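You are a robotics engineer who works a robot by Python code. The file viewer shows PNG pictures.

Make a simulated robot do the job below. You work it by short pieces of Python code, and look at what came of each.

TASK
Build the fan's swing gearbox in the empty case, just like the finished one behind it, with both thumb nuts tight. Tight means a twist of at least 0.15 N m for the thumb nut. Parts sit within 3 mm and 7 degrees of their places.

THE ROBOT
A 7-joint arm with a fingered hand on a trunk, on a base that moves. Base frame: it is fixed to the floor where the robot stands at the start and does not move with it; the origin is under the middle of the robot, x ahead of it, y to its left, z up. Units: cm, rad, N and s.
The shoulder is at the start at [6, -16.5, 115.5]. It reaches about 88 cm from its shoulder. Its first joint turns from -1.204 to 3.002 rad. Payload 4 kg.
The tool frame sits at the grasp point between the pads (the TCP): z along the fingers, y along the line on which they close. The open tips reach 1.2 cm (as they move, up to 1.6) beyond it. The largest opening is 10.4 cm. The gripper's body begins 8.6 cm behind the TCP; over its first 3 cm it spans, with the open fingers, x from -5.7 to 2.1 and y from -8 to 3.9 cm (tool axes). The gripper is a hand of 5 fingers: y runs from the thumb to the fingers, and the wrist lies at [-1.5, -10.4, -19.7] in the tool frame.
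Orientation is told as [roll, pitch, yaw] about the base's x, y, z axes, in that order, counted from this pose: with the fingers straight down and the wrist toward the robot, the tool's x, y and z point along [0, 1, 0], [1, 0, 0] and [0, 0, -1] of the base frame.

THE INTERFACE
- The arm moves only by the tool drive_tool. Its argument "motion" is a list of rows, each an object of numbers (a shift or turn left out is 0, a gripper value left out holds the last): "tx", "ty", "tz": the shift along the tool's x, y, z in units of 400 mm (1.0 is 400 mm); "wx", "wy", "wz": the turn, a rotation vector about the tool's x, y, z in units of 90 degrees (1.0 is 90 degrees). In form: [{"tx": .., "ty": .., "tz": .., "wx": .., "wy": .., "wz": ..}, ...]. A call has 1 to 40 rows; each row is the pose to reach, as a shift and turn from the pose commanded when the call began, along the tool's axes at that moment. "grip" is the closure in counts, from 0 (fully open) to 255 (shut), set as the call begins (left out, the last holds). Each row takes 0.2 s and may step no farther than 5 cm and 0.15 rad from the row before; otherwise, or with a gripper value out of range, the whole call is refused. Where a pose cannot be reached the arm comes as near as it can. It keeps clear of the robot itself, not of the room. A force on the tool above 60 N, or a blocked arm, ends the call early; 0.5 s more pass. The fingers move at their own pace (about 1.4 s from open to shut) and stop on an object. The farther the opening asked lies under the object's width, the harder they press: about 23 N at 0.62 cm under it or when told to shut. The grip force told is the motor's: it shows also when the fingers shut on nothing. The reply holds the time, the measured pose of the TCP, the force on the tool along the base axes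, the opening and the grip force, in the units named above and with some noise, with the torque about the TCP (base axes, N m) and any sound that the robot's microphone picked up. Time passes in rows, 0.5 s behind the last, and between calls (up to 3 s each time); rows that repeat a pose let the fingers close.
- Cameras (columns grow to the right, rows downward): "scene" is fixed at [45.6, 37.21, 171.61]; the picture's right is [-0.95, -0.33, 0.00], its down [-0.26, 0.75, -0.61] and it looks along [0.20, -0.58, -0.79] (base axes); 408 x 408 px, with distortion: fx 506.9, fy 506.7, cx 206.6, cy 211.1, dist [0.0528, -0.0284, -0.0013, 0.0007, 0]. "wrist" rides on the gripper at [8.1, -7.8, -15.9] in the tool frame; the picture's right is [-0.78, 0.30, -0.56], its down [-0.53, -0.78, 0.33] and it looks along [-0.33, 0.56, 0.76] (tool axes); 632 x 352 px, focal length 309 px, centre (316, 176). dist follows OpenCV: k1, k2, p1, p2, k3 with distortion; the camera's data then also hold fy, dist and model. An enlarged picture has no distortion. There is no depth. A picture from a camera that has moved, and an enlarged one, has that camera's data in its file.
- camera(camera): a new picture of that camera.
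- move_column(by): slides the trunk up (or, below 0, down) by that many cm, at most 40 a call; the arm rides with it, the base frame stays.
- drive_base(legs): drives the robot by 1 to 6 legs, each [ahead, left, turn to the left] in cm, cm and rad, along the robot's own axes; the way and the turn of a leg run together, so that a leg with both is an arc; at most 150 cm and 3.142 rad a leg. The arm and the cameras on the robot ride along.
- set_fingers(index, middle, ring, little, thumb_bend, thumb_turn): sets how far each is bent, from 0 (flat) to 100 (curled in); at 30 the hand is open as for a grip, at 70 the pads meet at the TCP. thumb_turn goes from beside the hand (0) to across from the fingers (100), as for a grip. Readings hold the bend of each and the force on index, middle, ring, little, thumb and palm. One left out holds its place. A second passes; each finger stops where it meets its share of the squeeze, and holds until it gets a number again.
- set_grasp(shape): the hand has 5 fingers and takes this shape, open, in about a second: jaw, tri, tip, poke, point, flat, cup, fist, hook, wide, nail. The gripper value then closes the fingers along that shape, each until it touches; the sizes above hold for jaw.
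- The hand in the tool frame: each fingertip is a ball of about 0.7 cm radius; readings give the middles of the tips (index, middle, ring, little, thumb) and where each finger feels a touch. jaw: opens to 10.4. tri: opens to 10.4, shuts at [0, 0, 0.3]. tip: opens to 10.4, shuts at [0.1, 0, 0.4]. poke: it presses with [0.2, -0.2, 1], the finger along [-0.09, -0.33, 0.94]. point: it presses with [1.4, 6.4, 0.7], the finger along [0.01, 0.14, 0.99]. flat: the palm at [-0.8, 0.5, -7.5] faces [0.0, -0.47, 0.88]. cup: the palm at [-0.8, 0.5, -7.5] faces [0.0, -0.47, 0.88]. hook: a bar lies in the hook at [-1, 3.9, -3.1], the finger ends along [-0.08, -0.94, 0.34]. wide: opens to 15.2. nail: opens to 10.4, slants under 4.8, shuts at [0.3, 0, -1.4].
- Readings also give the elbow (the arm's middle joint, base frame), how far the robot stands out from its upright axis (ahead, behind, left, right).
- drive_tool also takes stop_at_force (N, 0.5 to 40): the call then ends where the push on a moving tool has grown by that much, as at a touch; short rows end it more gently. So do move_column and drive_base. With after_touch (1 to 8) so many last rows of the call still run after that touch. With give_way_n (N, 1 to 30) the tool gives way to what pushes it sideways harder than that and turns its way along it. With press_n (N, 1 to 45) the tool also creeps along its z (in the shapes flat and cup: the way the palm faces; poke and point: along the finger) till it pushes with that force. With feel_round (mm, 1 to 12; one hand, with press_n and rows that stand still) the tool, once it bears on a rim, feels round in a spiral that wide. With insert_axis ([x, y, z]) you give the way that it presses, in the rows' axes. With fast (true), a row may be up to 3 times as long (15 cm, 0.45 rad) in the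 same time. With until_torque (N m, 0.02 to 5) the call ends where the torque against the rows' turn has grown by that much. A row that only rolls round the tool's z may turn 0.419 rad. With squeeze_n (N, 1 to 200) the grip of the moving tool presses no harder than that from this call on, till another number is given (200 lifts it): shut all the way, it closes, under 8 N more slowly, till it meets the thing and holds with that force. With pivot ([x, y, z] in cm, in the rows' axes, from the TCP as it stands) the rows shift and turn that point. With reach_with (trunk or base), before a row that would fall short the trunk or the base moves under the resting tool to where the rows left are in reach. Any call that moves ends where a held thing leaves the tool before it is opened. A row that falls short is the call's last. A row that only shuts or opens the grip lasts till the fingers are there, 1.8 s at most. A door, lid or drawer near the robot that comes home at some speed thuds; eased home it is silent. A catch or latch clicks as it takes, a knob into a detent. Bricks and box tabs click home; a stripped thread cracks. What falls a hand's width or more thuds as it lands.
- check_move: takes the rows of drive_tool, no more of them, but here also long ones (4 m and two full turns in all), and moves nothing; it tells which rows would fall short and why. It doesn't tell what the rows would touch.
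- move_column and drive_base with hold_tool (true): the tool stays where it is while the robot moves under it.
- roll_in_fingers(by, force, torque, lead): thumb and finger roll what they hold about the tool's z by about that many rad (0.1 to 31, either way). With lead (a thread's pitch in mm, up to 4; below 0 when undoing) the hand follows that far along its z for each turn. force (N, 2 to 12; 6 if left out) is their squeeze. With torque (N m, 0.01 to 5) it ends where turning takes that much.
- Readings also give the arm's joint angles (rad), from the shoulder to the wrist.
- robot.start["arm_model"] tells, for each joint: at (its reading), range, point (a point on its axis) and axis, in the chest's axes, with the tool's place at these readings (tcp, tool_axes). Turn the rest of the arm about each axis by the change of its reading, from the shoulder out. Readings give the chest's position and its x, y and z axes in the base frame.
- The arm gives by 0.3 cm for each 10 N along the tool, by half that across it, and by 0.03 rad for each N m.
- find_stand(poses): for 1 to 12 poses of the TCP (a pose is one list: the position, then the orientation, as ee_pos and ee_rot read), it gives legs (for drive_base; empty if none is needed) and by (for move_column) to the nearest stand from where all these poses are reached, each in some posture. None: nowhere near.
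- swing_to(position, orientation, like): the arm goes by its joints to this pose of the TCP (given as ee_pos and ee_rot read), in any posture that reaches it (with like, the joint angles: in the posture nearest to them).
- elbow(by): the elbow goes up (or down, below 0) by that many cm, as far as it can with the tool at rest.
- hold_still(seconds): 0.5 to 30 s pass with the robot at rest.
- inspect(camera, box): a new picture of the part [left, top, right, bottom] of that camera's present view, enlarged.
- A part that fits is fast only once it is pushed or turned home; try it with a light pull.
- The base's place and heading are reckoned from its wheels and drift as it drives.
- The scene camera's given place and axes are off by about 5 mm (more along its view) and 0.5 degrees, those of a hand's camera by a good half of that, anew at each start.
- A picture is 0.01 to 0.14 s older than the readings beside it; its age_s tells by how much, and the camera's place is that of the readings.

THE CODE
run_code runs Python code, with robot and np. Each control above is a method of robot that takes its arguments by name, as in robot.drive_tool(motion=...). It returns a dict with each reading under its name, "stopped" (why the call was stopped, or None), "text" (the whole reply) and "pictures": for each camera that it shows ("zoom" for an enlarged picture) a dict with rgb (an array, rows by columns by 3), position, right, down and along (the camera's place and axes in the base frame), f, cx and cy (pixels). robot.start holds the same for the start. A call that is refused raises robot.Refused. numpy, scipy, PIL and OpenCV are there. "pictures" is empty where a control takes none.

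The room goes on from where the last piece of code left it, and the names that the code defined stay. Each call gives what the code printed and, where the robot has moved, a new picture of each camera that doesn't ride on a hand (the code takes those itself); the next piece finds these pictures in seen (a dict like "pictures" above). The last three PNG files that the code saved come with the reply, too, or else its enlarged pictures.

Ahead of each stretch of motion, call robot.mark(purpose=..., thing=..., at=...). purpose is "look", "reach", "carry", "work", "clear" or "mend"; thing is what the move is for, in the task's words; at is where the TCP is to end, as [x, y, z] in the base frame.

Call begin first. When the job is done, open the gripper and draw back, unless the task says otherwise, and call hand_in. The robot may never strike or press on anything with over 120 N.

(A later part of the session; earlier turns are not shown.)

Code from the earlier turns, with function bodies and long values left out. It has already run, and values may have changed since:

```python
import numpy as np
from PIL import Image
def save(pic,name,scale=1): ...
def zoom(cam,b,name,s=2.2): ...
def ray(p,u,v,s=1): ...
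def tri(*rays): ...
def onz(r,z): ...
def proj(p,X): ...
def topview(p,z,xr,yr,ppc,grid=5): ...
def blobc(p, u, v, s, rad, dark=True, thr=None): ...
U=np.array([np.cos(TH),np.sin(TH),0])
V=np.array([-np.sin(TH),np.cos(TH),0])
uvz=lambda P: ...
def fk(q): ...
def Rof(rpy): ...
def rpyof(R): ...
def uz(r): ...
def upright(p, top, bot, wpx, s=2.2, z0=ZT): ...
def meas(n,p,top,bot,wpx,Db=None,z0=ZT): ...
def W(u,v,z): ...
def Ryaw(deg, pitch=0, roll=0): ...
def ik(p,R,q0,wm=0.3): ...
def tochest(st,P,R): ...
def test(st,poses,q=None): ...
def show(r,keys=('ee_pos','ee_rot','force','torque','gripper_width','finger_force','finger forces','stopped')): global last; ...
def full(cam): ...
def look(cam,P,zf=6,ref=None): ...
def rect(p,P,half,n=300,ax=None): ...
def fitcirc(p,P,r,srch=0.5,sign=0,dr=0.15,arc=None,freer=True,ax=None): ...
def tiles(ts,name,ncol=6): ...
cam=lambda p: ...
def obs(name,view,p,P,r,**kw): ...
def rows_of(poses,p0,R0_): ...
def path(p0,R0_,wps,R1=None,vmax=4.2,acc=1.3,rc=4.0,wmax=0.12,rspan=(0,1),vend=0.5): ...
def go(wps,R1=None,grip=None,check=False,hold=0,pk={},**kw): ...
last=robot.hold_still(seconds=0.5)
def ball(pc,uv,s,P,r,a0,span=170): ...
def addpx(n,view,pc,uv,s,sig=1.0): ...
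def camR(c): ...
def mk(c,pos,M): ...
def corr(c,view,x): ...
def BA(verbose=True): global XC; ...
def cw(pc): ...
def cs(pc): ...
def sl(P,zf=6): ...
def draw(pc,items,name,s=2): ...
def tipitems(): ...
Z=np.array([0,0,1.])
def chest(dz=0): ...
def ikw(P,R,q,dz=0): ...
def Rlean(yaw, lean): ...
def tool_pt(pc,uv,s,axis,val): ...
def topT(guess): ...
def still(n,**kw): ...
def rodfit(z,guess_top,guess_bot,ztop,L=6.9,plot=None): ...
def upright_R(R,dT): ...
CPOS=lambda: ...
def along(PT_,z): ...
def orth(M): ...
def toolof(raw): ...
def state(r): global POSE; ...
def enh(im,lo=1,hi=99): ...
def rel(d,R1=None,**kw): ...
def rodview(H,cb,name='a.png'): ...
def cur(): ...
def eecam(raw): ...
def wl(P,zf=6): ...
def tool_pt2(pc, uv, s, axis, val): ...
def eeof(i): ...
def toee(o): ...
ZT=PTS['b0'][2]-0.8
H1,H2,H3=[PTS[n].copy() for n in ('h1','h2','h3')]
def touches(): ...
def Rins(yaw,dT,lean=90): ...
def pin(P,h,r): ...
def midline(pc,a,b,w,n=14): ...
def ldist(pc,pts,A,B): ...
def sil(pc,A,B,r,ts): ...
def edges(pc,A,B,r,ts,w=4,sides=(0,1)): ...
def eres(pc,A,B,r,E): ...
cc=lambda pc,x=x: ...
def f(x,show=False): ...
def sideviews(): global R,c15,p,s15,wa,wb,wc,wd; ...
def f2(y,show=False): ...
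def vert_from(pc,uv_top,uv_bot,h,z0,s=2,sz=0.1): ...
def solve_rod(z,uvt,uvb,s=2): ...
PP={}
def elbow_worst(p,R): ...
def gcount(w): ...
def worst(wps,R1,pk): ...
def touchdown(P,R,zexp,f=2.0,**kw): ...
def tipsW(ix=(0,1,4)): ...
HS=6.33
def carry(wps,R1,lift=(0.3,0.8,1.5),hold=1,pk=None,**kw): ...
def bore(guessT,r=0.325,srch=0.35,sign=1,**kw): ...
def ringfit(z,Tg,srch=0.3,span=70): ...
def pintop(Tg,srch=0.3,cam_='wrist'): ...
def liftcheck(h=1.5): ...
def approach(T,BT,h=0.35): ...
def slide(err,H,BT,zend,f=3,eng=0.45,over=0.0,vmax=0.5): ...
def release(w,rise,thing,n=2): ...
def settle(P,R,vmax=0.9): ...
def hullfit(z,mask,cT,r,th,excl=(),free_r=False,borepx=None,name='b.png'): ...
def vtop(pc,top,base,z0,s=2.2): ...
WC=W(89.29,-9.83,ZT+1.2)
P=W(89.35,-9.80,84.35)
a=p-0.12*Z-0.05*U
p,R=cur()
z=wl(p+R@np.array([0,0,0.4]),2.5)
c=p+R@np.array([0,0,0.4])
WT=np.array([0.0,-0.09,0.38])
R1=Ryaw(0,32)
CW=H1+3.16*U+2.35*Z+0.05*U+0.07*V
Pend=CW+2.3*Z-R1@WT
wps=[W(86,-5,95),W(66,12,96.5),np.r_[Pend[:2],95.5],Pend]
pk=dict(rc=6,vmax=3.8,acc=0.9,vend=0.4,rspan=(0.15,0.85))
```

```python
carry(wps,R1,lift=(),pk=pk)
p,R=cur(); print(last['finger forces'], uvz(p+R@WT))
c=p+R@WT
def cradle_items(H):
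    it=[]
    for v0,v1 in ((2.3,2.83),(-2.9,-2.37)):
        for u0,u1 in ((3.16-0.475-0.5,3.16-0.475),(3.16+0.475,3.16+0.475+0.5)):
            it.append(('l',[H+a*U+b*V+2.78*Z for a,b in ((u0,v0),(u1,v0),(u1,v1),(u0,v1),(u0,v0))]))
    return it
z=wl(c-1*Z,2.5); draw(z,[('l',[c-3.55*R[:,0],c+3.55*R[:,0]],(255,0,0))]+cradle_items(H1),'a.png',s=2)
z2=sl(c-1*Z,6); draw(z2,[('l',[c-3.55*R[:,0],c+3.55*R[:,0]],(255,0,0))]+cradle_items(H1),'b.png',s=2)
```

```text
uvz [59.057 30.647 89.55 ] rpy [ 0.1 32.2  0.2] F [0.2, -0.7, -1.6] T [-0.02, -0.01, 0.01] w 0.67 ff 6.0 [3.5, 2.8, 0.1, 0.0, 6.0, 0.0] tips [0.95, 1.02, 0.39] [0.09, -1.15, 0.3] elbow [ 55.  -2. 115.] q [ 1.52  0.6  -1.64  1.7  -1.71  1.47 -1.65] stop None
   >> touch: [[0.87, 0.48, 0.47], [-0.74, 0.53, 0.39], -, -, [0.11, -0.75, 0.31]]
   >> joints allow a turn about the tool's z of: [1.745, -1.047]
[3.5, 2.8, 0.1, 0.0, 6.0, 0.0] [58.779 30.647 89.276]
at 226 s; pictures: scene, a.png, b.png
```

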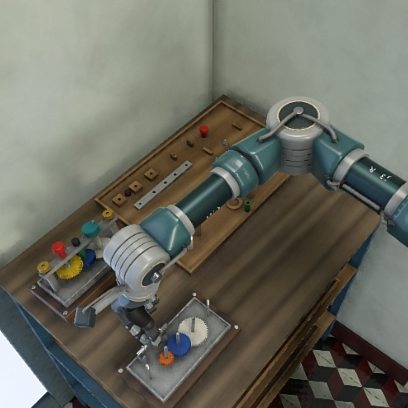

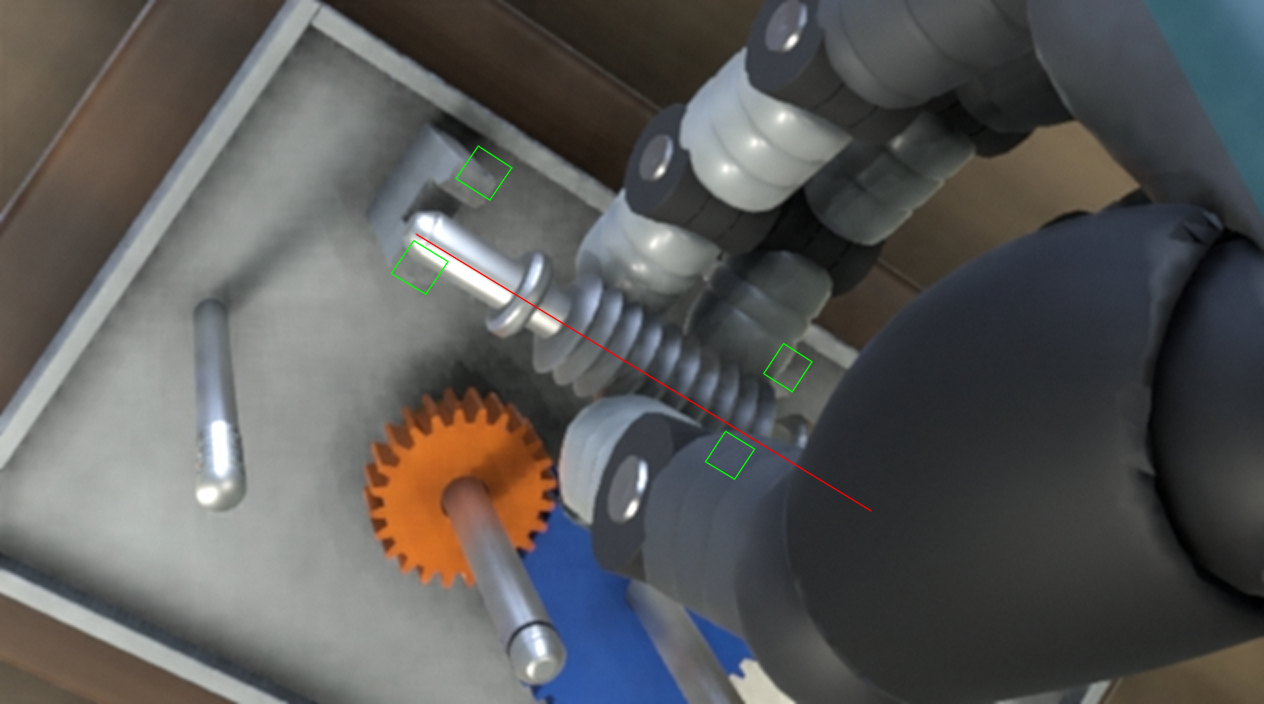

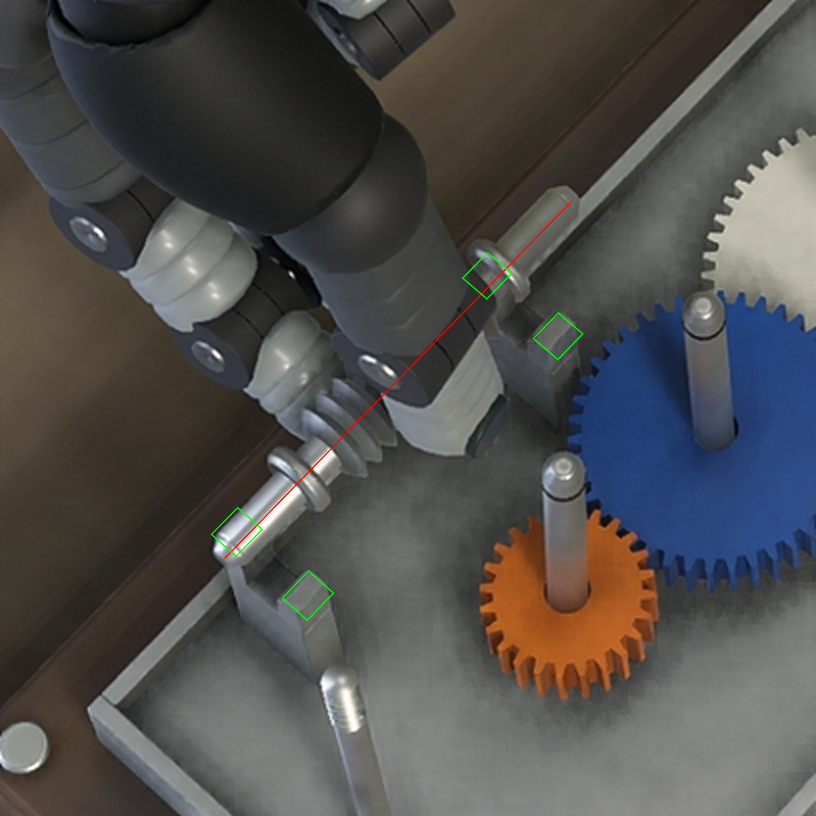

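```python
fl,e=tri(ray(z,519,294,2),ray(z2,299,479,2)); print('left flange',uvz(fl),e,'tool',R.T@(fl-p))
fr=onz(ray(z2,498,271,2),fl[2]); print('right flange (same z)',uvz(fr))
zz=wl(H1+3.16*U+2.56*V+2.78*Z,6); im=draw(zz,cradle_items(H1),None,s=2)
g=im.astype(float); g=np.clip((g-70)*2.2,0,255).astype(np.uint8); Image.fromarray(g).save('a.png')
print(uvz(H1))
```

```text
left flange [58.797 32.71  89.238] [0.02726558215640369, 0.02726558215639874] tool [ 2.063 -0.047  0.402]
right flange (same z) [58.85  28.57  89.238]
[55.747 30.837 84.527]
at 226 s; pictures: a.png
```

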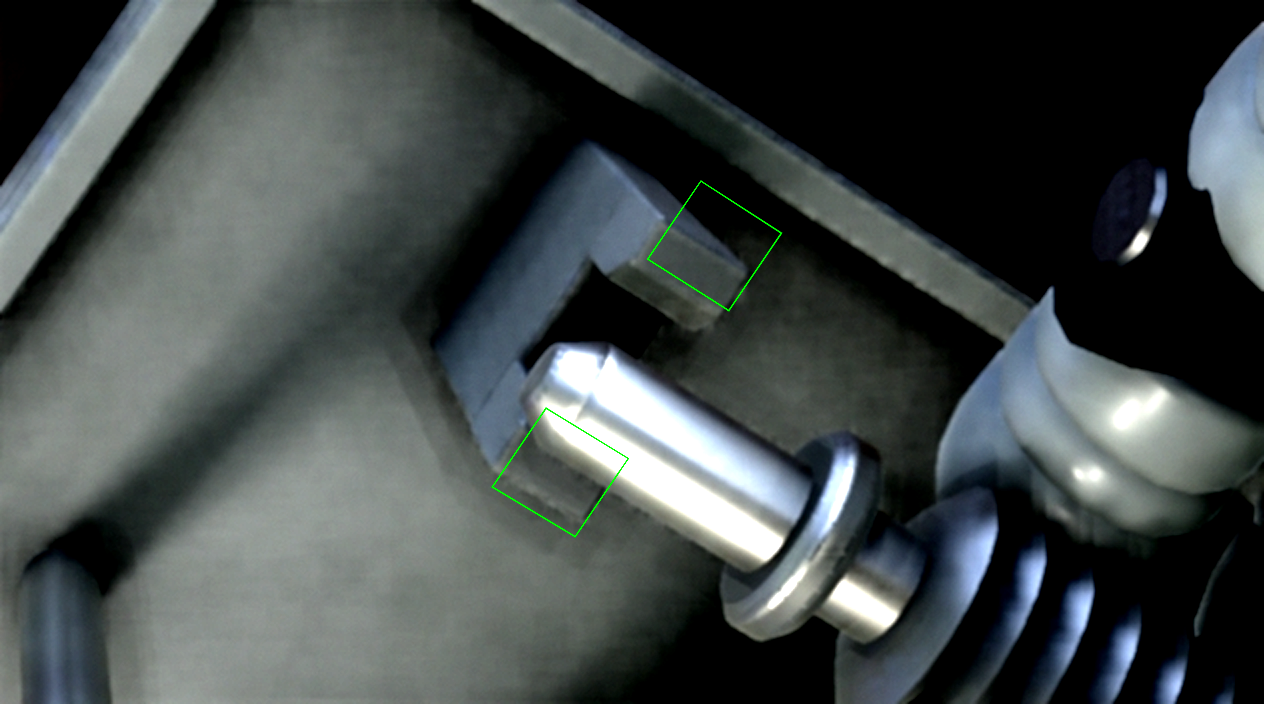

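```python
zt=H1[2]+2.78
pts=[uvz(onz(ray(zz,a,b,2),zt)) for a,b in ((667,221),(746,270),(497,468),(577,520))]
print(np.array(pts),np.mean(pts,0))
zs=robot.inspect(camera='scene',box=[130,325,180,375])['pictures']['zoom']; zs=cs(zs)
im=draw(zs,[],None,s=2); Image.fromarray(np.clip((im.astype(float)-50)*2,0,255).astype(np.uint8)).save('b.png')
```

```text
[[59.607 33.693 87.307]
 [59.613 33.181 87.307]
 [58.03  33.7   87.307]
 [58.012 33.177 87.307]] [58.815 33.438 87.307]
at 226 s; pictures: b.png
```

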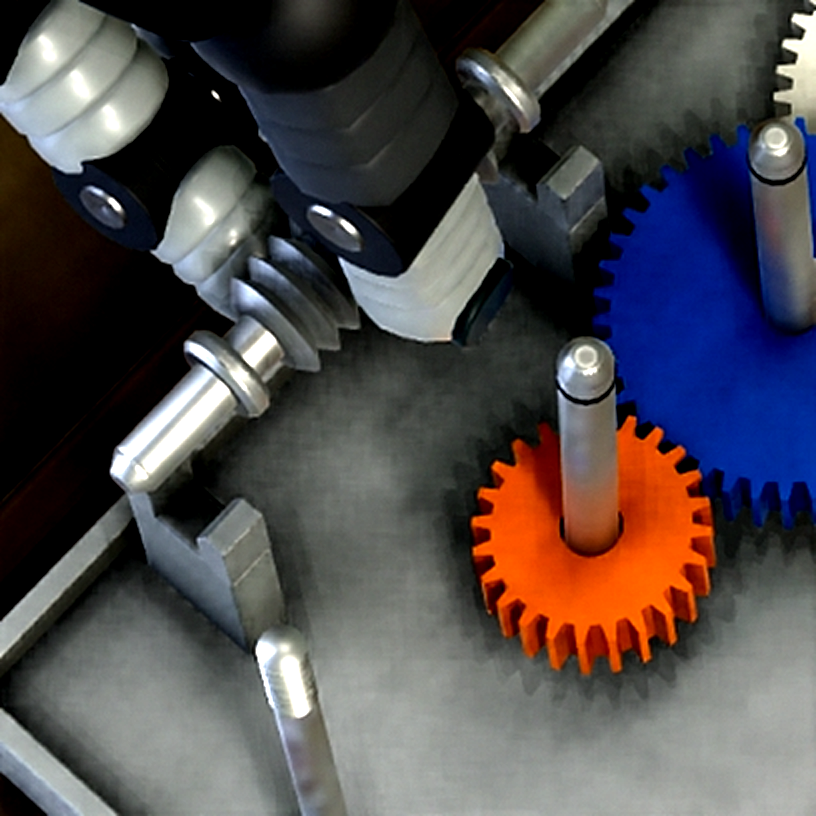

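```python
for a,b in (((497,468),(224,553)),((577,520),(263,514))):
    X,e=tri(ray(zz,*a,2),ray(zs,*b,2)); print(uvz(X),e)
for b in ((224,553),(263,514),(199,540),(238,499),(563,199),(601,160),(539,185),(580,146)): print(b,uvz(onz(ray(zs,*b,2),zt)))
for b in ((226,373),(498,90)): print(b,uvz(onz(ray(zs,*b,2),89.24)))
```

```text
[58.06  33.728 87.499] [0.021416992781514755, 0.021416992781523335]
[58.045 33.183 87.493] [0.04526521383926728, 0.04526521383927045]
(224, 553) [58.131 33.666 87.307]
(263, 514) [58.119 33.098 87.307]
(199, 540) [58.43  33.739 87.307]
(238, 499) [58.435 33.154 87.307]
(563, 199) [58.147 28.485 87.307]
(601, 160) [58.143 27.892 87.307]
(539, 185) [58.454 28.539 87.307]
(580, 146) [58.427 27.925 87.307]
(226, 373) [58.816 32.682 89.24 ]
(498, 90) [58.85  28.562 89.24 ]
at 226 s; pictures: none, as the robot has not moved
```

```python
p,R=cur(); a=p+0.05*U+0.2*V-1.1*Z
go([p+0.05*U+0.17*V-0.5*Z,a],R,pk=dict(vmax=0.6,acc=0.3,vend=0.2,rc=0.5),hold=1)
p,R=cur(); c=p+R@WT; print(uvz(c))
zs=cs(robot.inspect(camera='scene',box=[130,325,180,375])['pictures']['zoom'])
im=draw(zs,[('p',c+2.06*V),('p',c-2.06*V)],None,s=2); Image.fromarray(np.clip((im.astype(float)-40)*1.6,0,255).astype(np.uint8)).save('b.png')
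zz=wl(H1+3.16*U+2.56*V+2.78*Z,6); im=draw(zz,[('p',c+2.06*V)],None,s=2); Image.fromarray(np.clip((im.astype(float)-40)*1.6,0,255).astype(np.uint8)).save('a.png')
```

```text
uvz [59.042 30.985 88.36 ] rpy [ 0.2 32.1  0.4] F [-1.0, 0.3, 0.7] T [0.01, 0.02, -0.01] w 0.67 ff 5.9 [3.4, 2.8, 0.1, 0.0, 6.0, 0.0] tips [0.95, 1.02, 0.39] [0.1, -1.24, 0.29] elbow [ 56.  -2. 115.] q [ 1.5   0.59 -1.65  1.68 -1.73  1.45 -1.65] stop None
   >> touch: [[0.84, 0.54, 0.41], [-0.77, 0.56, 0.4], -, -, [0.06, -0.63, 0.31]]
   >> joints allow a turn about the tool's z of: [1.745, -1.047]
[58.764 30.984 88.086]
at 228 s; pictures: scene, b.png, a.png
```

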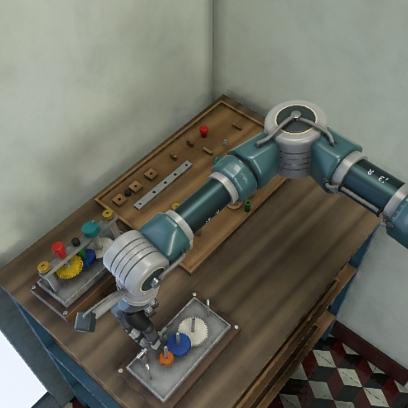

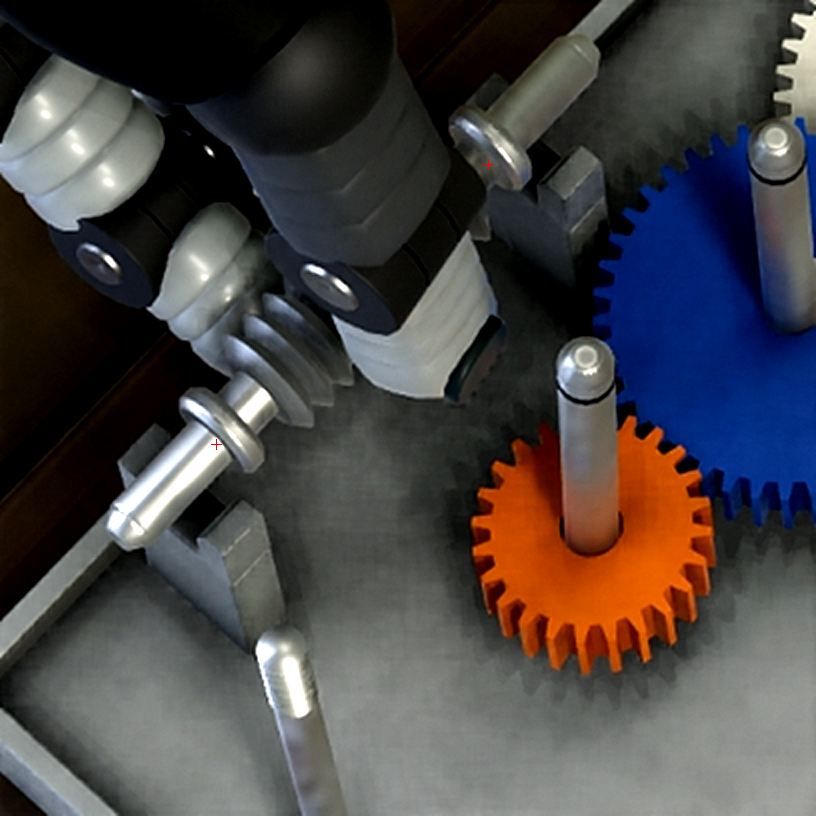

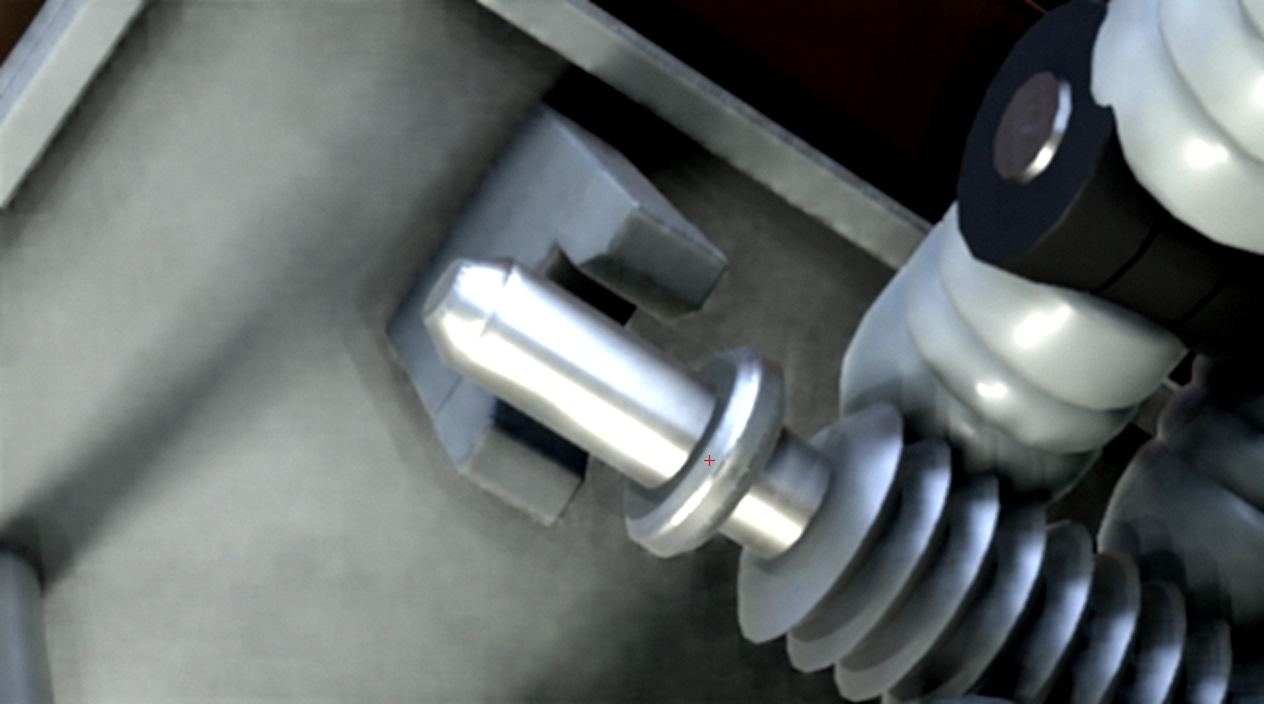

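```python
X,e=tri(ray(zz,705,452,2),ray(zs,222,430,2)); print('flange L',uvz(X),e); print('flange R',uvz(onz(ray(zs,490,148,2),X[2])))
for a,b in (((458,470),(224,553)),((552,526),(263,514)),((638,207),(118,462)),((729,260),(157,424))):
    Y,e=tri(ray(zz,*a,2),ray(zs,*b,2)); print(uvz(Y),e)
```

```text
flange L [58.801 32.981 88.059] [0.09042602418922417, 0.0904260241892273]
flange R [58.882 28.778 88.059]
[58.021 33.817 87.556] [0.09848990744209327, 0.09848990744209671]
[58.02  33.239 87.515] [0.09766610216675041, 0.09766610216674801]
[59.585 33.824 87.526] [0.08008946716989192, 0.08008946716989038]
[59.603 33.24  87.42 ] [0.08307827019351367, 0.08307827019351427]
at 228 s; pictures: none, as the robot has not moved
```

```python
p,R=cur()
ps=[(p-k*Z,R) for k in np.r_[0.2,0.45,0.7,0.9,1.05,1.2,1.35,1.5]]
state(robot.drive_tool(motion=rows_of(ps,p,R),stop_at_force=2))
p,R=cur(); c=p+R@WT; print(uvz(c),c[2]-H1[2])
zs=cs(robot.inspect(camera='scene',box=[130,325,180,375])['pictures']['zoom'])
im=draw(zs,[('p',c+2.06*V),('p',c-2.06*V)],None,s=2); Image.fromarray(np.clip((im.astype(float)-40)*1.6,0,255).astype(np.uint8)).save('b.png')
zz=wl(H1+3.16*U+2.56*V+2.78*Z,6); im=draw(zz,[('p',c+2.06*V)],None,s=2); Image.fromarray(np.clip((im.astype(float)-40)*1.6,0,255).astype(np.uint8)).save('a.png')
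```

```text
uvz [59.105 30.935 87.27 ] rpy [ 0.2 32.1  0.4] F [0.1, 0.4, 0.0] T [-0.01, -0.01, 0.0] w 0.67 ff 6.2 [3.2, 2.7, 0.0, 0.1, 5.8, 0.0] tips [0.88, 0.9, 0.43] [0.1, -1.24, 0.29] elbow [ 56.  -2. 114.] q [ 1.48  0.58 -1.66  1.67 -1.74  1.43 -1.66] stop stopped in row 8: the force on the tool changed by as much as was asked; the commanded pose now lies on the row's line, as far along as the tool got
   >> touch: [[0.89, 0.37, 0.31], [-0.92, 0.39, 0.39], -, -, [0.14, -0.7, 0.33]]
   >> joints allow a turn about the tool's z of: [1.745, -1.047]
   >> stopped in row 8: the force on the tool changed by as much as was asked; the commanded pose now lies on the row's line, as far along as the tool got
[58.827 30.934 86.996] 2.469572749756736
at 230 s; pictures: scene, b.png, a.png
```

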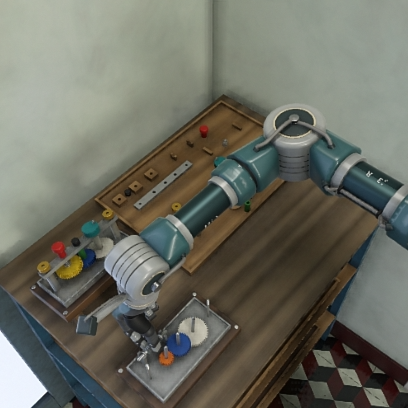

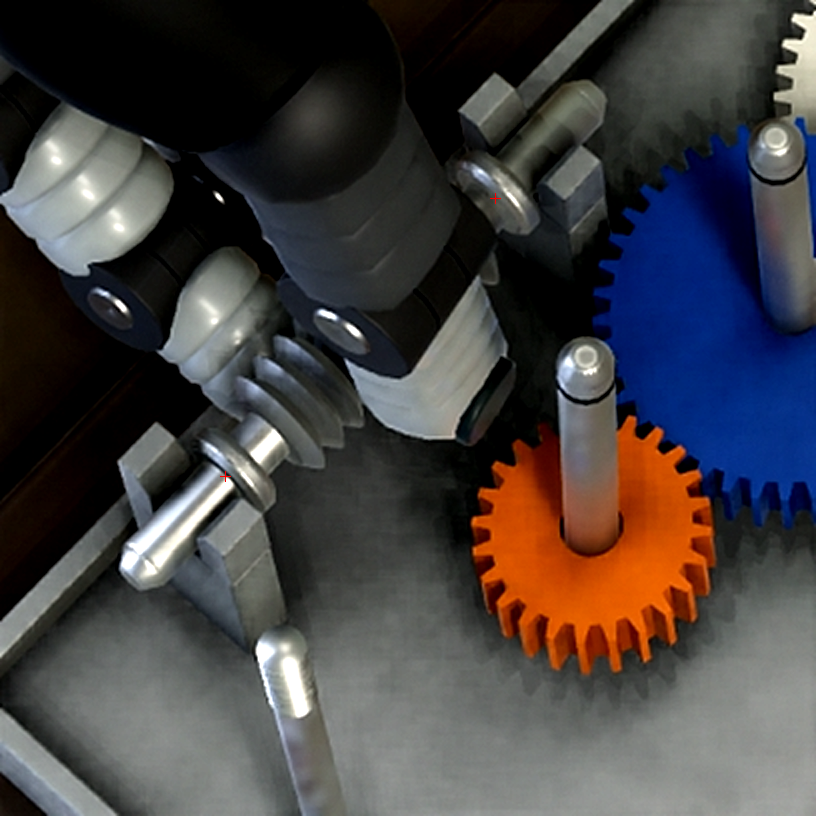

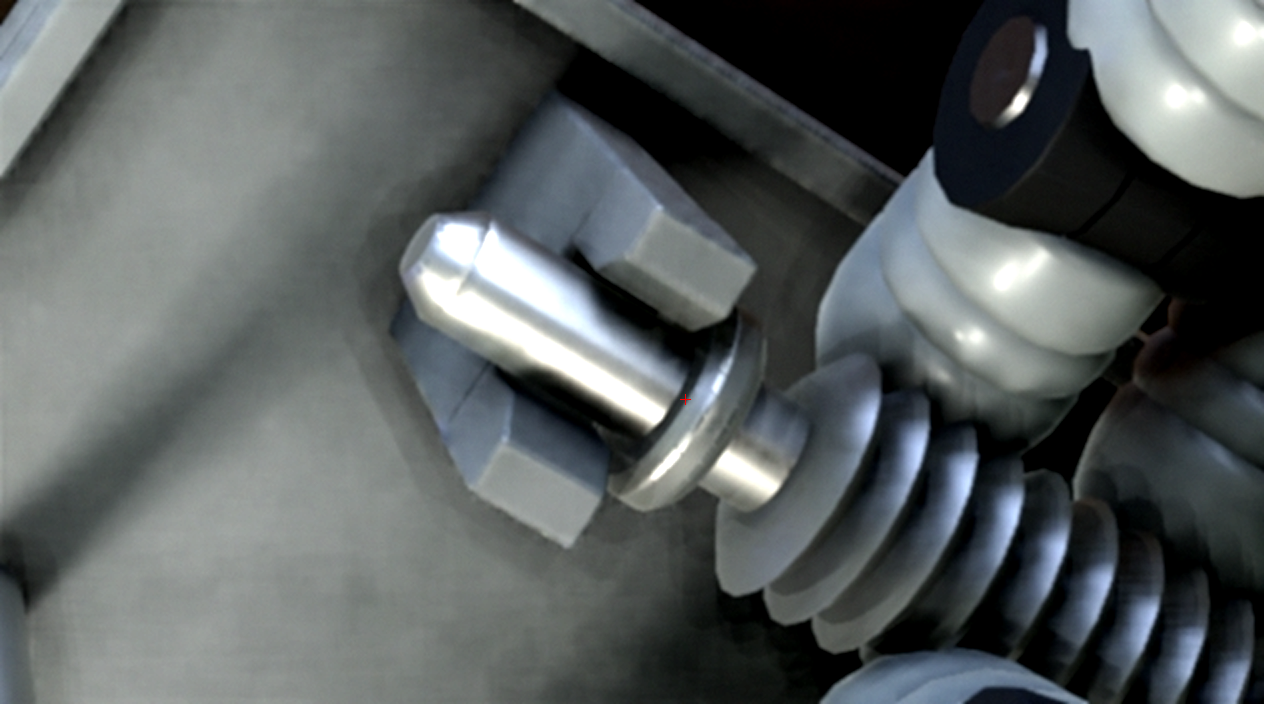

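```python
p,R=cur(); robot.mark(purpose='clear',thing='worm',at=list(p-2.5*R[:,2]+3*Z))
state(robot.drive_tool(motion=rows_of([(p,R)]*2,p,R),grip=gcount(2.0)))
print(last['finger forces'])
p,R=cur(); go([p-2.2*R[:,2],p-2.5*R[:,2]+3*Z],R,pk=dict(vmax=2.0,acc=0.6,vend=0.7,rc=1.5))
zs=cs(robot.inspect(camera='scene',box=[130,325,180,375])['pictures']['zoom']); draw(zs,[],'b.png',s=2)
print(PP)
z2=sl(W(71,8,84),5); draw(z2,[('c',PP['wsleeve'],0.655),('c',PP['spacerA'],0.7),('c',PP['yellow'],2.55)],'a.png')
```

```text
uvz [59.114 30.938 87.29 ] rpy [ 0.2 32.1  0.4] F [0.3, 0.5, -0.5] T [0.01, 0.01, 0.0] w 1.83 ff 0.1 [0.1, 0.1, 0.0, 0.0, 0.0, 0.0] tips [0.91, 1.73, 0.36] [0.05, -1.91, 0.32] elbow [ 56.  -2. 114.] q [ 1.48  0.58 -1.66  1.67 -1.74  1.43 -1.66] stop None
   >> mean force: [0.09, -0.01, 0.26]
   >> joints allow a turn about the tool's z of: [1.745, -1.047]
[0.1, 0.1, 0.0, 0.0, 0.0, 0.0]
uvz [60.429 30.929 92.31 ] rpy [ 0.1 32.   0.2] F [0.3, -0.1, -0.9] T [0.04, -0.01, -0.03] w 1.83 ff 0.0 [0.1, 0.1, 0.0, 0.1, 0.0, 0.0] tips [0.91, 1.73, 0.36] [0.05, -1.91, 0.32] elbow [ 56.  -2. 116.] q [ 1.56  0.59 -1.61  1.65 -1.67  1.52 -1.7 ] stop None
   >> joints allow a turn about the tool's z of: [1.745, -1.047]
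{'yellow': array([ 72.817, -17.082,  83.775]), 'wsleeve': array([ 68.083, -16.75 ,  86.249]), 'spacerA': array([ 67.634, -20.537,  87.209]), 'nutA': array([ 74.289, -25.008,  84.059]), 'white': array([ 57.911, -44.317,  83.664]), 'spacerB': array([ 60.033, -33.966,  87.206]), 'nutB': array([ 62.845, -35.024,  84.046]), 'green': array([ 59.569, -30.143,  85.326]), 'red': array([ 76.265, -48.722,  85.423]), 'orange': array([ 72.239, -53.385,  83.619]), 'spring': array([ 70.332, -47.403,  84.249]), 'teal': array([ 69.318, -40.995,  83.919]), 'blue': array([ 73.153, -33.756,  84.581]), 'brass': array([ 82.191, -34.728,  83.658]), 'black': array([ 86.315, -25.535,  83.797])}
at 233 s; pictures: scene, b.png, a.png
```

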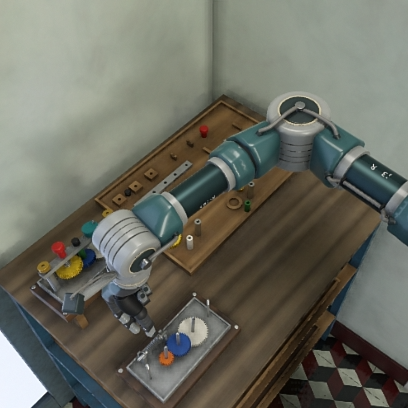

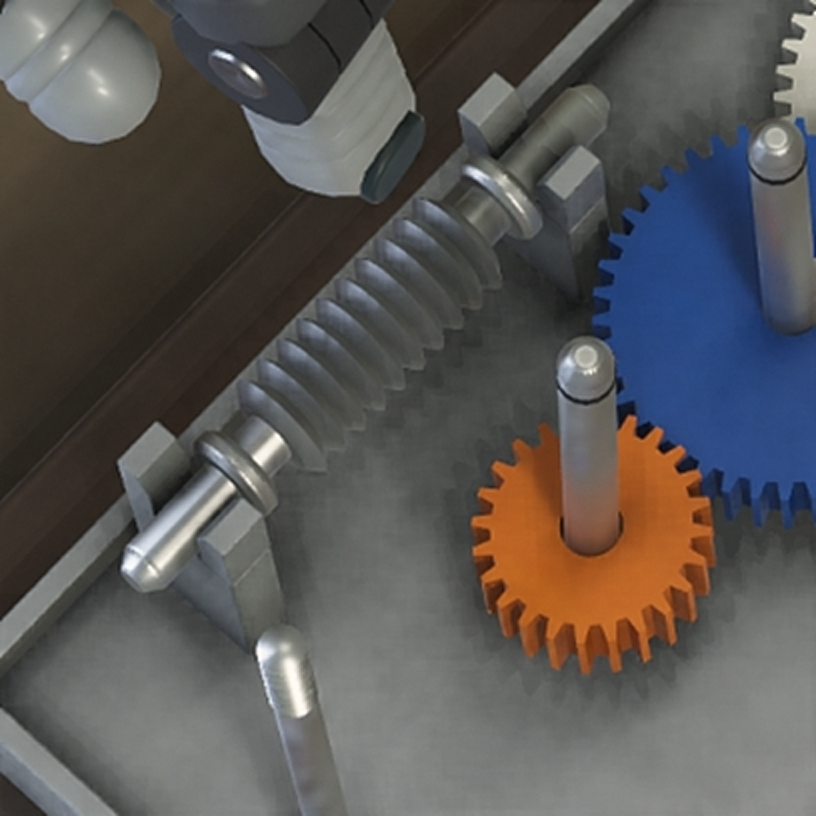

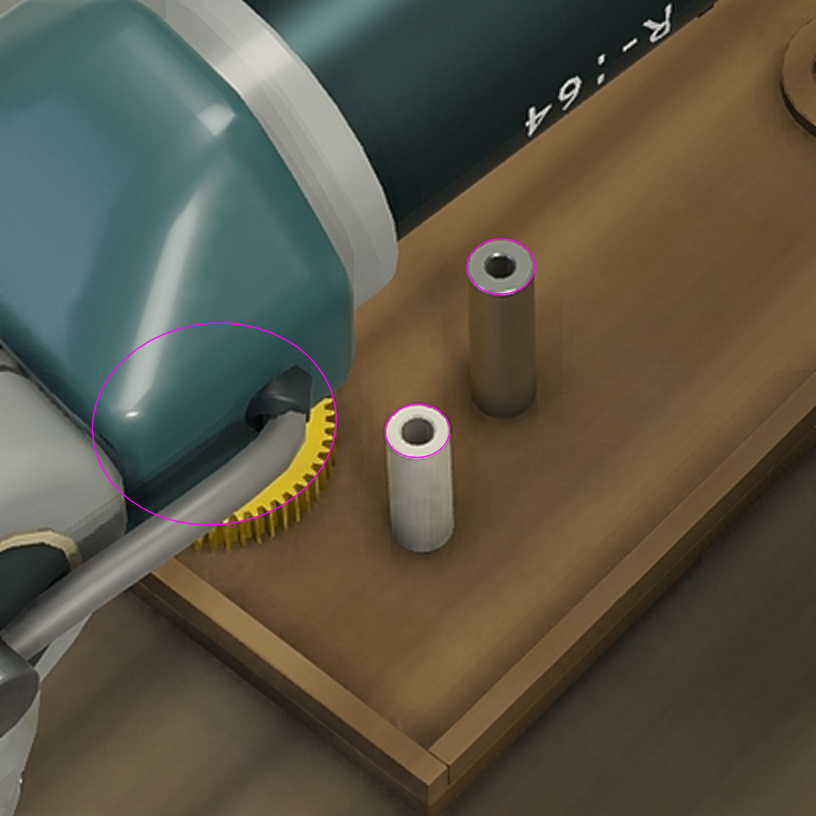

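```python
R1=Ryaw(0); T=PP['wsleeve']; Ph=T+2.4*Z+0.05*U
robot.mark(purpose='reach',thing='white sleeve',at=list(T-0.25*Z))
wps=[W(62,22,95),np.r_[Ph[:2],93.5],Ph]; pk=dict(rc=5,vmax=3.8,acc=1.0,vend=0.5,rspan=(0.05,0.85))
print(worst(wps,R1,pk)); go(wps,R1,grip=gcount(2.8),hold=1,pk=pk)
z=wl(T,6); c,r,e,t=fitcirc(z,T,0.655,sign=-1); c2,r2,e2,t2=fitcirc(z,T,0.325,sign=1); print(uvz(c),r,e,uvz(c2),r2,e2); tiles([t,t2],'t.png')
z=wl(T,2.5); draw(z,[('c',c,0.655)]+tipitems(),'a.png')
```

```text
(11, np.float64(-21.2))
uvz [69.454  9.302 88.64 ] rpy [-0.1  0.  -0.1] F [0.3, 0.2, 1.6] T [-0.05, 0.01, 0.03] w 2.55 ff 0.1 [0.0, 0.0, 0.1, 0.1, 0.0, 0.0] tips [0.93, 2.11, 0.35] [-0.01, -2.24, 0.38] elbow [ 46. -21. 115.] q [ 1.48  1.21 -1.73  2.04 -2.37  1.21 -1.72] stop None
   >> joints allow a turn about the tool's z of: [5.236, -0.698]
[69.56   9.359 86.249] 0.649251496343784 0.003000039096755447 [69.557  9.364 86.249] 0.34347734297988386 0.003645690460412798
at 235 s; pictures: scene, t.png, a.png
```

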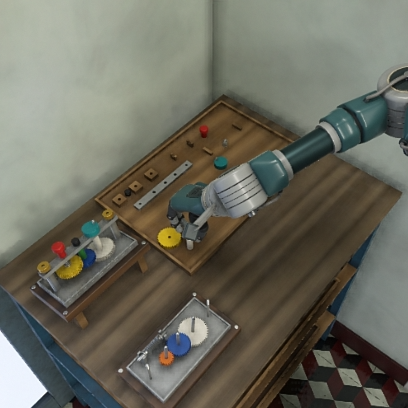

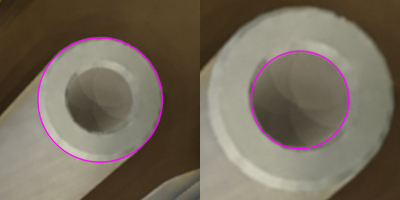

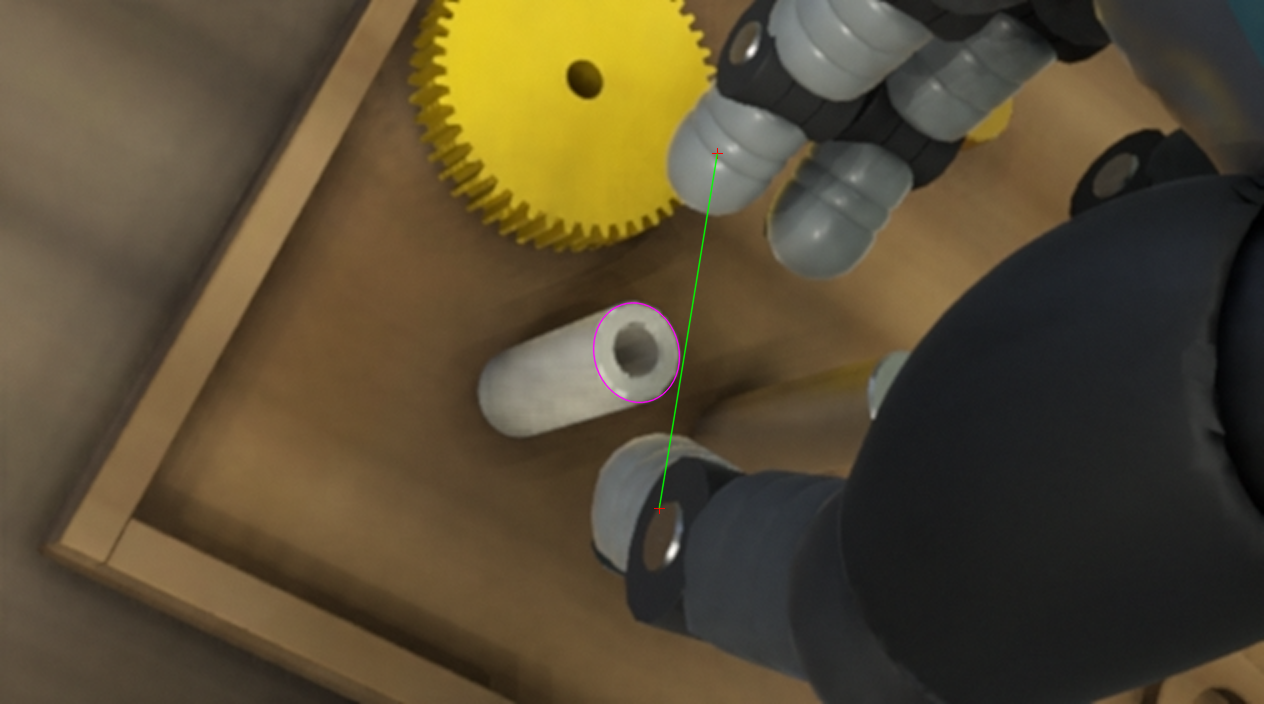

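```python
R=Ryaw(0); P=c-0.35*Z; settle(P,R); p,R=cur(); print('obj in tool',R.T@(c-p))
z=wl(c,6); c1,r,e,t=fitcirc(z,c,0.34,sign=1,srch=0.25); print('seen',R.T@(c1-p),r,e); tiles([t],'t.png')
```

```text
uvz [69.531  9.461 85.85 ] rpy [-0.1  0.  -0.1] F [-0.4, 0.2, -0.8] T [0.01, 0.01, 0.0] w 2.55 ff 0.1 [0.0, 0.0, 0.1, 0.0, 0.0, 0.1] tips [0.93, 2.11, 0.35] [-0.01, -2.24, 0.38] elbow [ 47. -20. 115.] q [ 1.42  1.19 -1.75  2.01 -2.43  1.16 -1.68] stop None
   >> joints allow a turn about the tool's z of: [5.236, -0.698]
obj in tool [-0.102  0.03  -0.398]
seen [ 0.014 -0.092 -0.399] 0.33999193795177296 0.004154179841531713
at 237 s; pictures: scene, t.png
```

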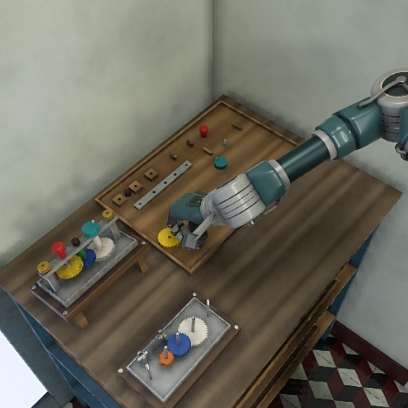

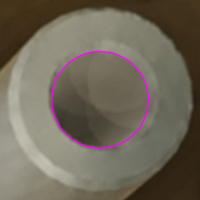

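```python
z0=wl(cur()[0]-1.2*Z,6); draw(z0,[],'b.png')
still(6,grip=255,squeeze_n=4)
robot.mark(purpose='carry',thing='white sleeve',at=list(H3+4.0*Z))
print(liftcheck(1.5))
z=wl(cur()[0]-1.2*Z,6); draw(z,[],'a.png')
```

```text
uvz [69.547  9.446 85.86 ] rpy [-0.1  0.  -0.1] F [-0.3, -0.4, 0.6] T [0.01, 0.02, -0.03] w 0.01 ff 4.2 [3.8, 2.9, 0.0, 0.0, 5.6, 0.0] tips [0.93, 0.66, 0.5] [-0.11, -1.1, 0.3] elbow [ 47. -20. 115.] q [ 1.42  1.19 -1.75  2.01 -2.43  1.16 -1.68] stop None
   >> mean force: [0.02, 0.01, 0.21]
   >> touch: [[0.56, 0.32, 0.37], [-0.49, 0.5, 0.43], -, -, [0.1, -0.51, 0.44]]
   >> joints allow a turn about the tool's z of: [5.236, -0.698]
uvz [69.574  9.296 87.52 ] rpy [ 0.1  0.  -0.1] F [0.3, 0.0, -0.7] T [-0.01, -0.02, -0.01] w 0.01 ff 4.6 [3.4, 2.3, 0.1, 0.0, 5.2, 0.0] tips [0.93, 0.66, 0.5] [-0.02, -1.11, 0.38] elbow [ 47. -20. 115.] q [ 1.45  1.2  -1.73  2.02 -2.4   1.19 -1.71] stop None
   >> touch: [[0.61, 0.25, 0.46], [-0.46, 0.5, 0.36], -, -, [0.04, -0.41, 0.46]]
   >> joints allow a turn about the tool's z of: [5.236, -0.698]
True
at 240 s; pictures: scene, b.png, a.png
```

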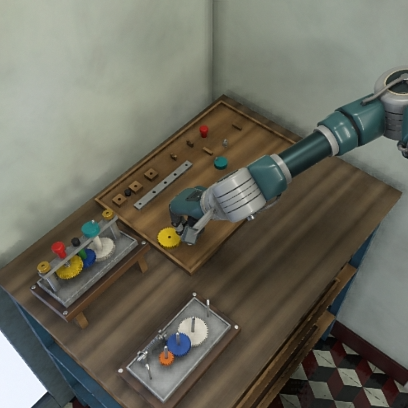

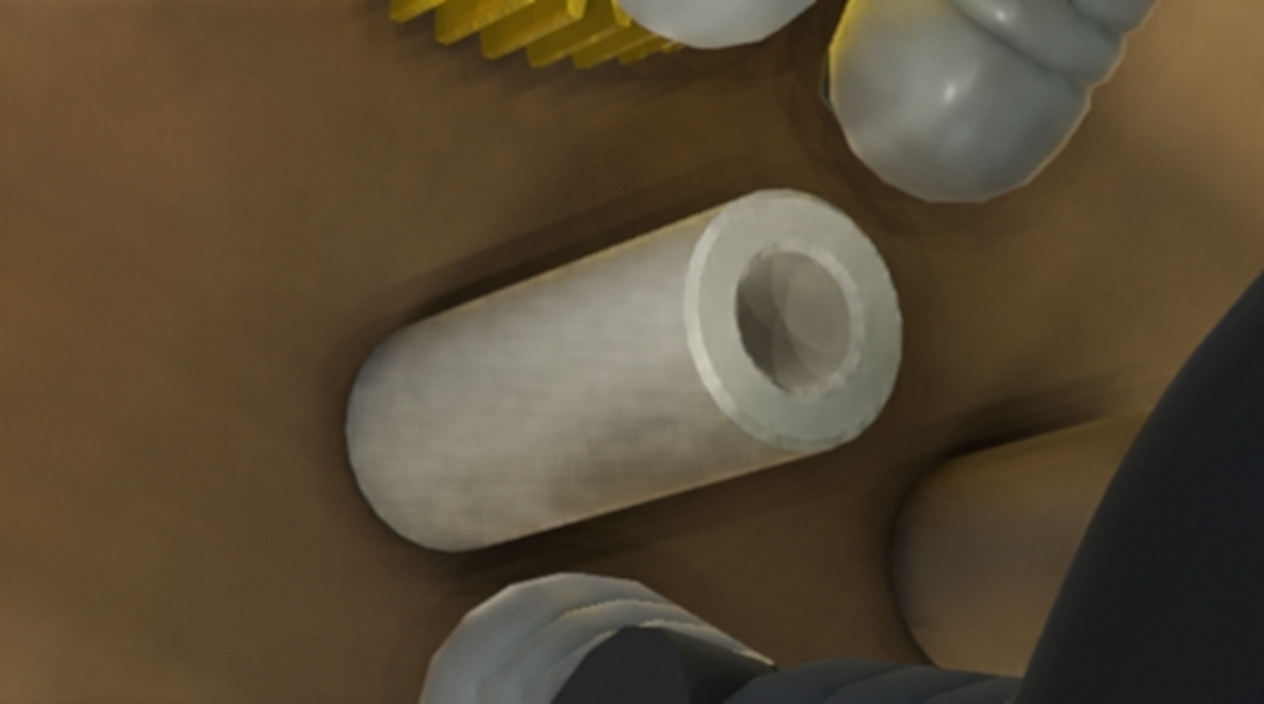

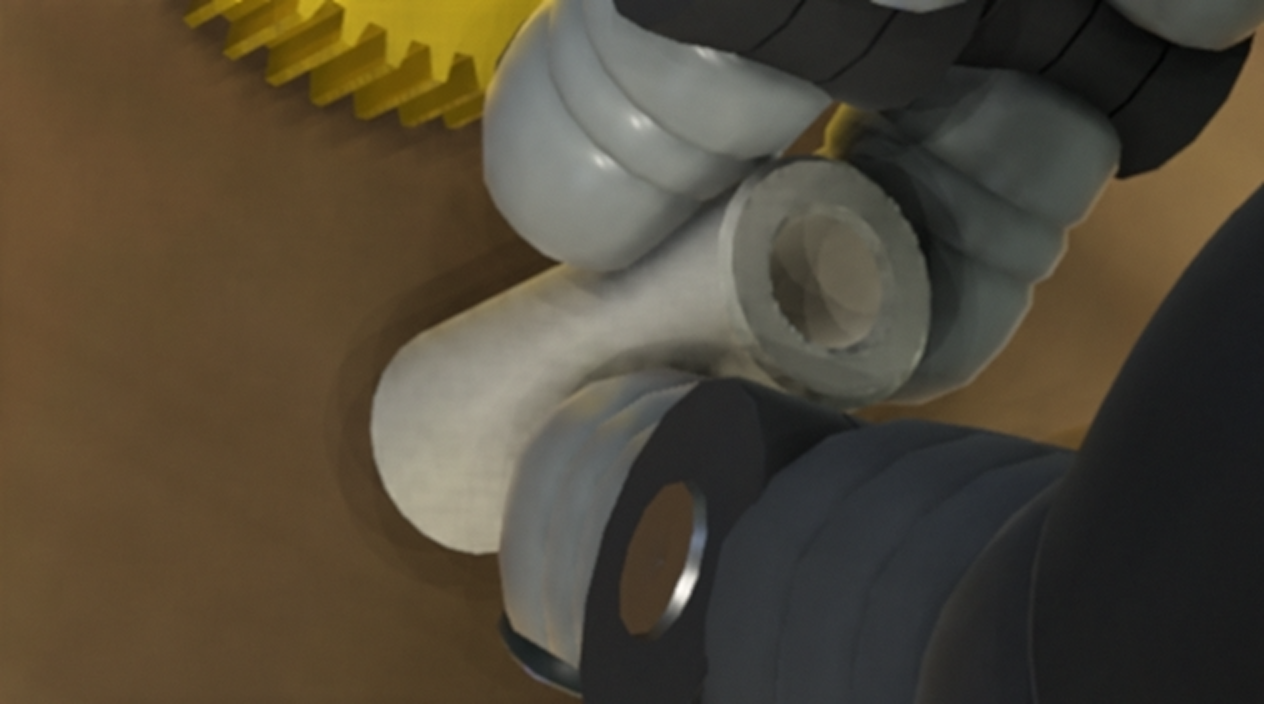

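```python
def tube(z,topT,L,r,rb=0.34,sign=-1,arc=(55,185),srch=0.35,bsign=1,botT=None):
    p,R=z['tool']; ax=(R[:,1],R[:,0])
    c,rr,e,t=fitcirc(z,p+R@topT,rb,sign=bsign,srch=srch,ax=ax); cT=R.T@(c-p)
    g=(cT if botT is None else botT)*[1,1,0]+[0,0,cT[2]+L-0.04]
    b,r2,e2,t2=fitcirc(z,p+R@g,r,sign=sign,srch=srch,ax=ax,arc=arc,freer=False); bT=R.T@(b-p)
    print('top',cT,'r %.3f e %.3f'%(rr,e),'bottom',bT,'e %.3f'%e2,'lean deg',np.degrees((bT-cT)[:2]/L)); return cT,bT+[0,0,0.04],[t,t2]
a0=tube(z0,np.array([0,-0.09,-0.4]),3.5,0.65); a1=tube(z,np.array([0,0.05,-0.4]),3.5,0.65); tiles(a0[2]+a1[2],'t.png')
```

```text
top [ 0.02 -0.09 -0.4 ] r 0.339 e 0.004 bottom [ 0.011 -0.117  3.06 ] e 0.003 lean deg [-0.147 -0.438]
top [-0.05   0.184 -0.4  ] r 0.315 e 0.009 bottom [-0.123 -0.047  3.06 ] e 0.002 lean deg [-1.184 -3.781]
at 240 s; pictures: t.png
```

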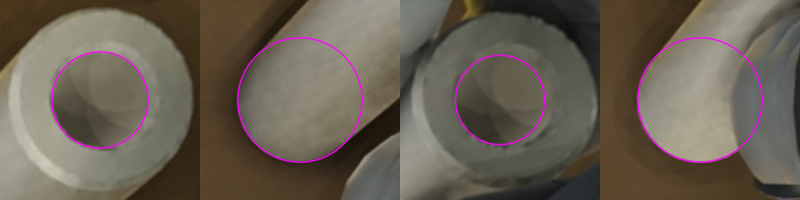

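```python
cT,bT=a1[0],a1[1]+np.array([0.01,0.025,0])
R1=upright_R(Ryaw(35),bT-cT)
T3=H3+HS*Z-0.38*V
Pend=T3+2.0*Z-R1@bT
wps=[W(68.5,10.5,96),np.r_[Pend[:2],Pend[2]+1.8],Pend]
print(uvz(Pend)); carry(wps,R1,lift=(),pk=dict(rc=4,vmax=3.4,acc=0.9,vend=0.4,rspan=(0.2,0.9)))
p,R=cur(); z=wl(p+R@np.array([0,0,2.6]),5); a2=tube(z,cT,3.5,0.65,botT=bT); top,t=pintop(T3,0.4); tops,ts=pintop(T3,0.4,cam_='scene'); tiles(a2[2]+[t,ts],'t.png'); draw(z,[('p',top)],'a.png')
z2=sl(T3+1*Z,6); draw(z2,[('c',p+R@a2[1],0.65),('p',top)],'b.png')
```

```text
[55.6   23.415 95.954]
uvz [55.622 23.597 95.61 ] rpy [ 1.1 -3.4 35.1] F [0.0, 0.1, 0.3] T [-0.03, 0.03, -0.01] w 0.01 ff 3.8 [4.3, 3.0, 0.0, 0.0, 5.4, 0.0] tips [0.93, 0.66, 0.5] [-0.02, -1.11, 0.38] elbow [ 50. -16. 116.] q [ 1.47  1.05 -1.58  2.39 -2.33  1.25 -1.9 ] stop None
   >> touch: [[0.64, 0.28, 0.47], [-0.46, 0.46, 0.36], -, -, [0.0, -0.5, 0.35]]
   >> joints allow a turn about the tool's z of: [5.411, -0.698]
top [-0.06   0.162 -0.4  ] r 0.334 e 0.004 bottom [-0.151 -0.054  3.06 ] e 0.003 lean deg [-1.489 -3.536]
top [55.782 23.7   90.856] score 54
top [55.692 23.493 90.856] score 32
at 243 s; pictures: scene, t.png, a.png, b.png
```

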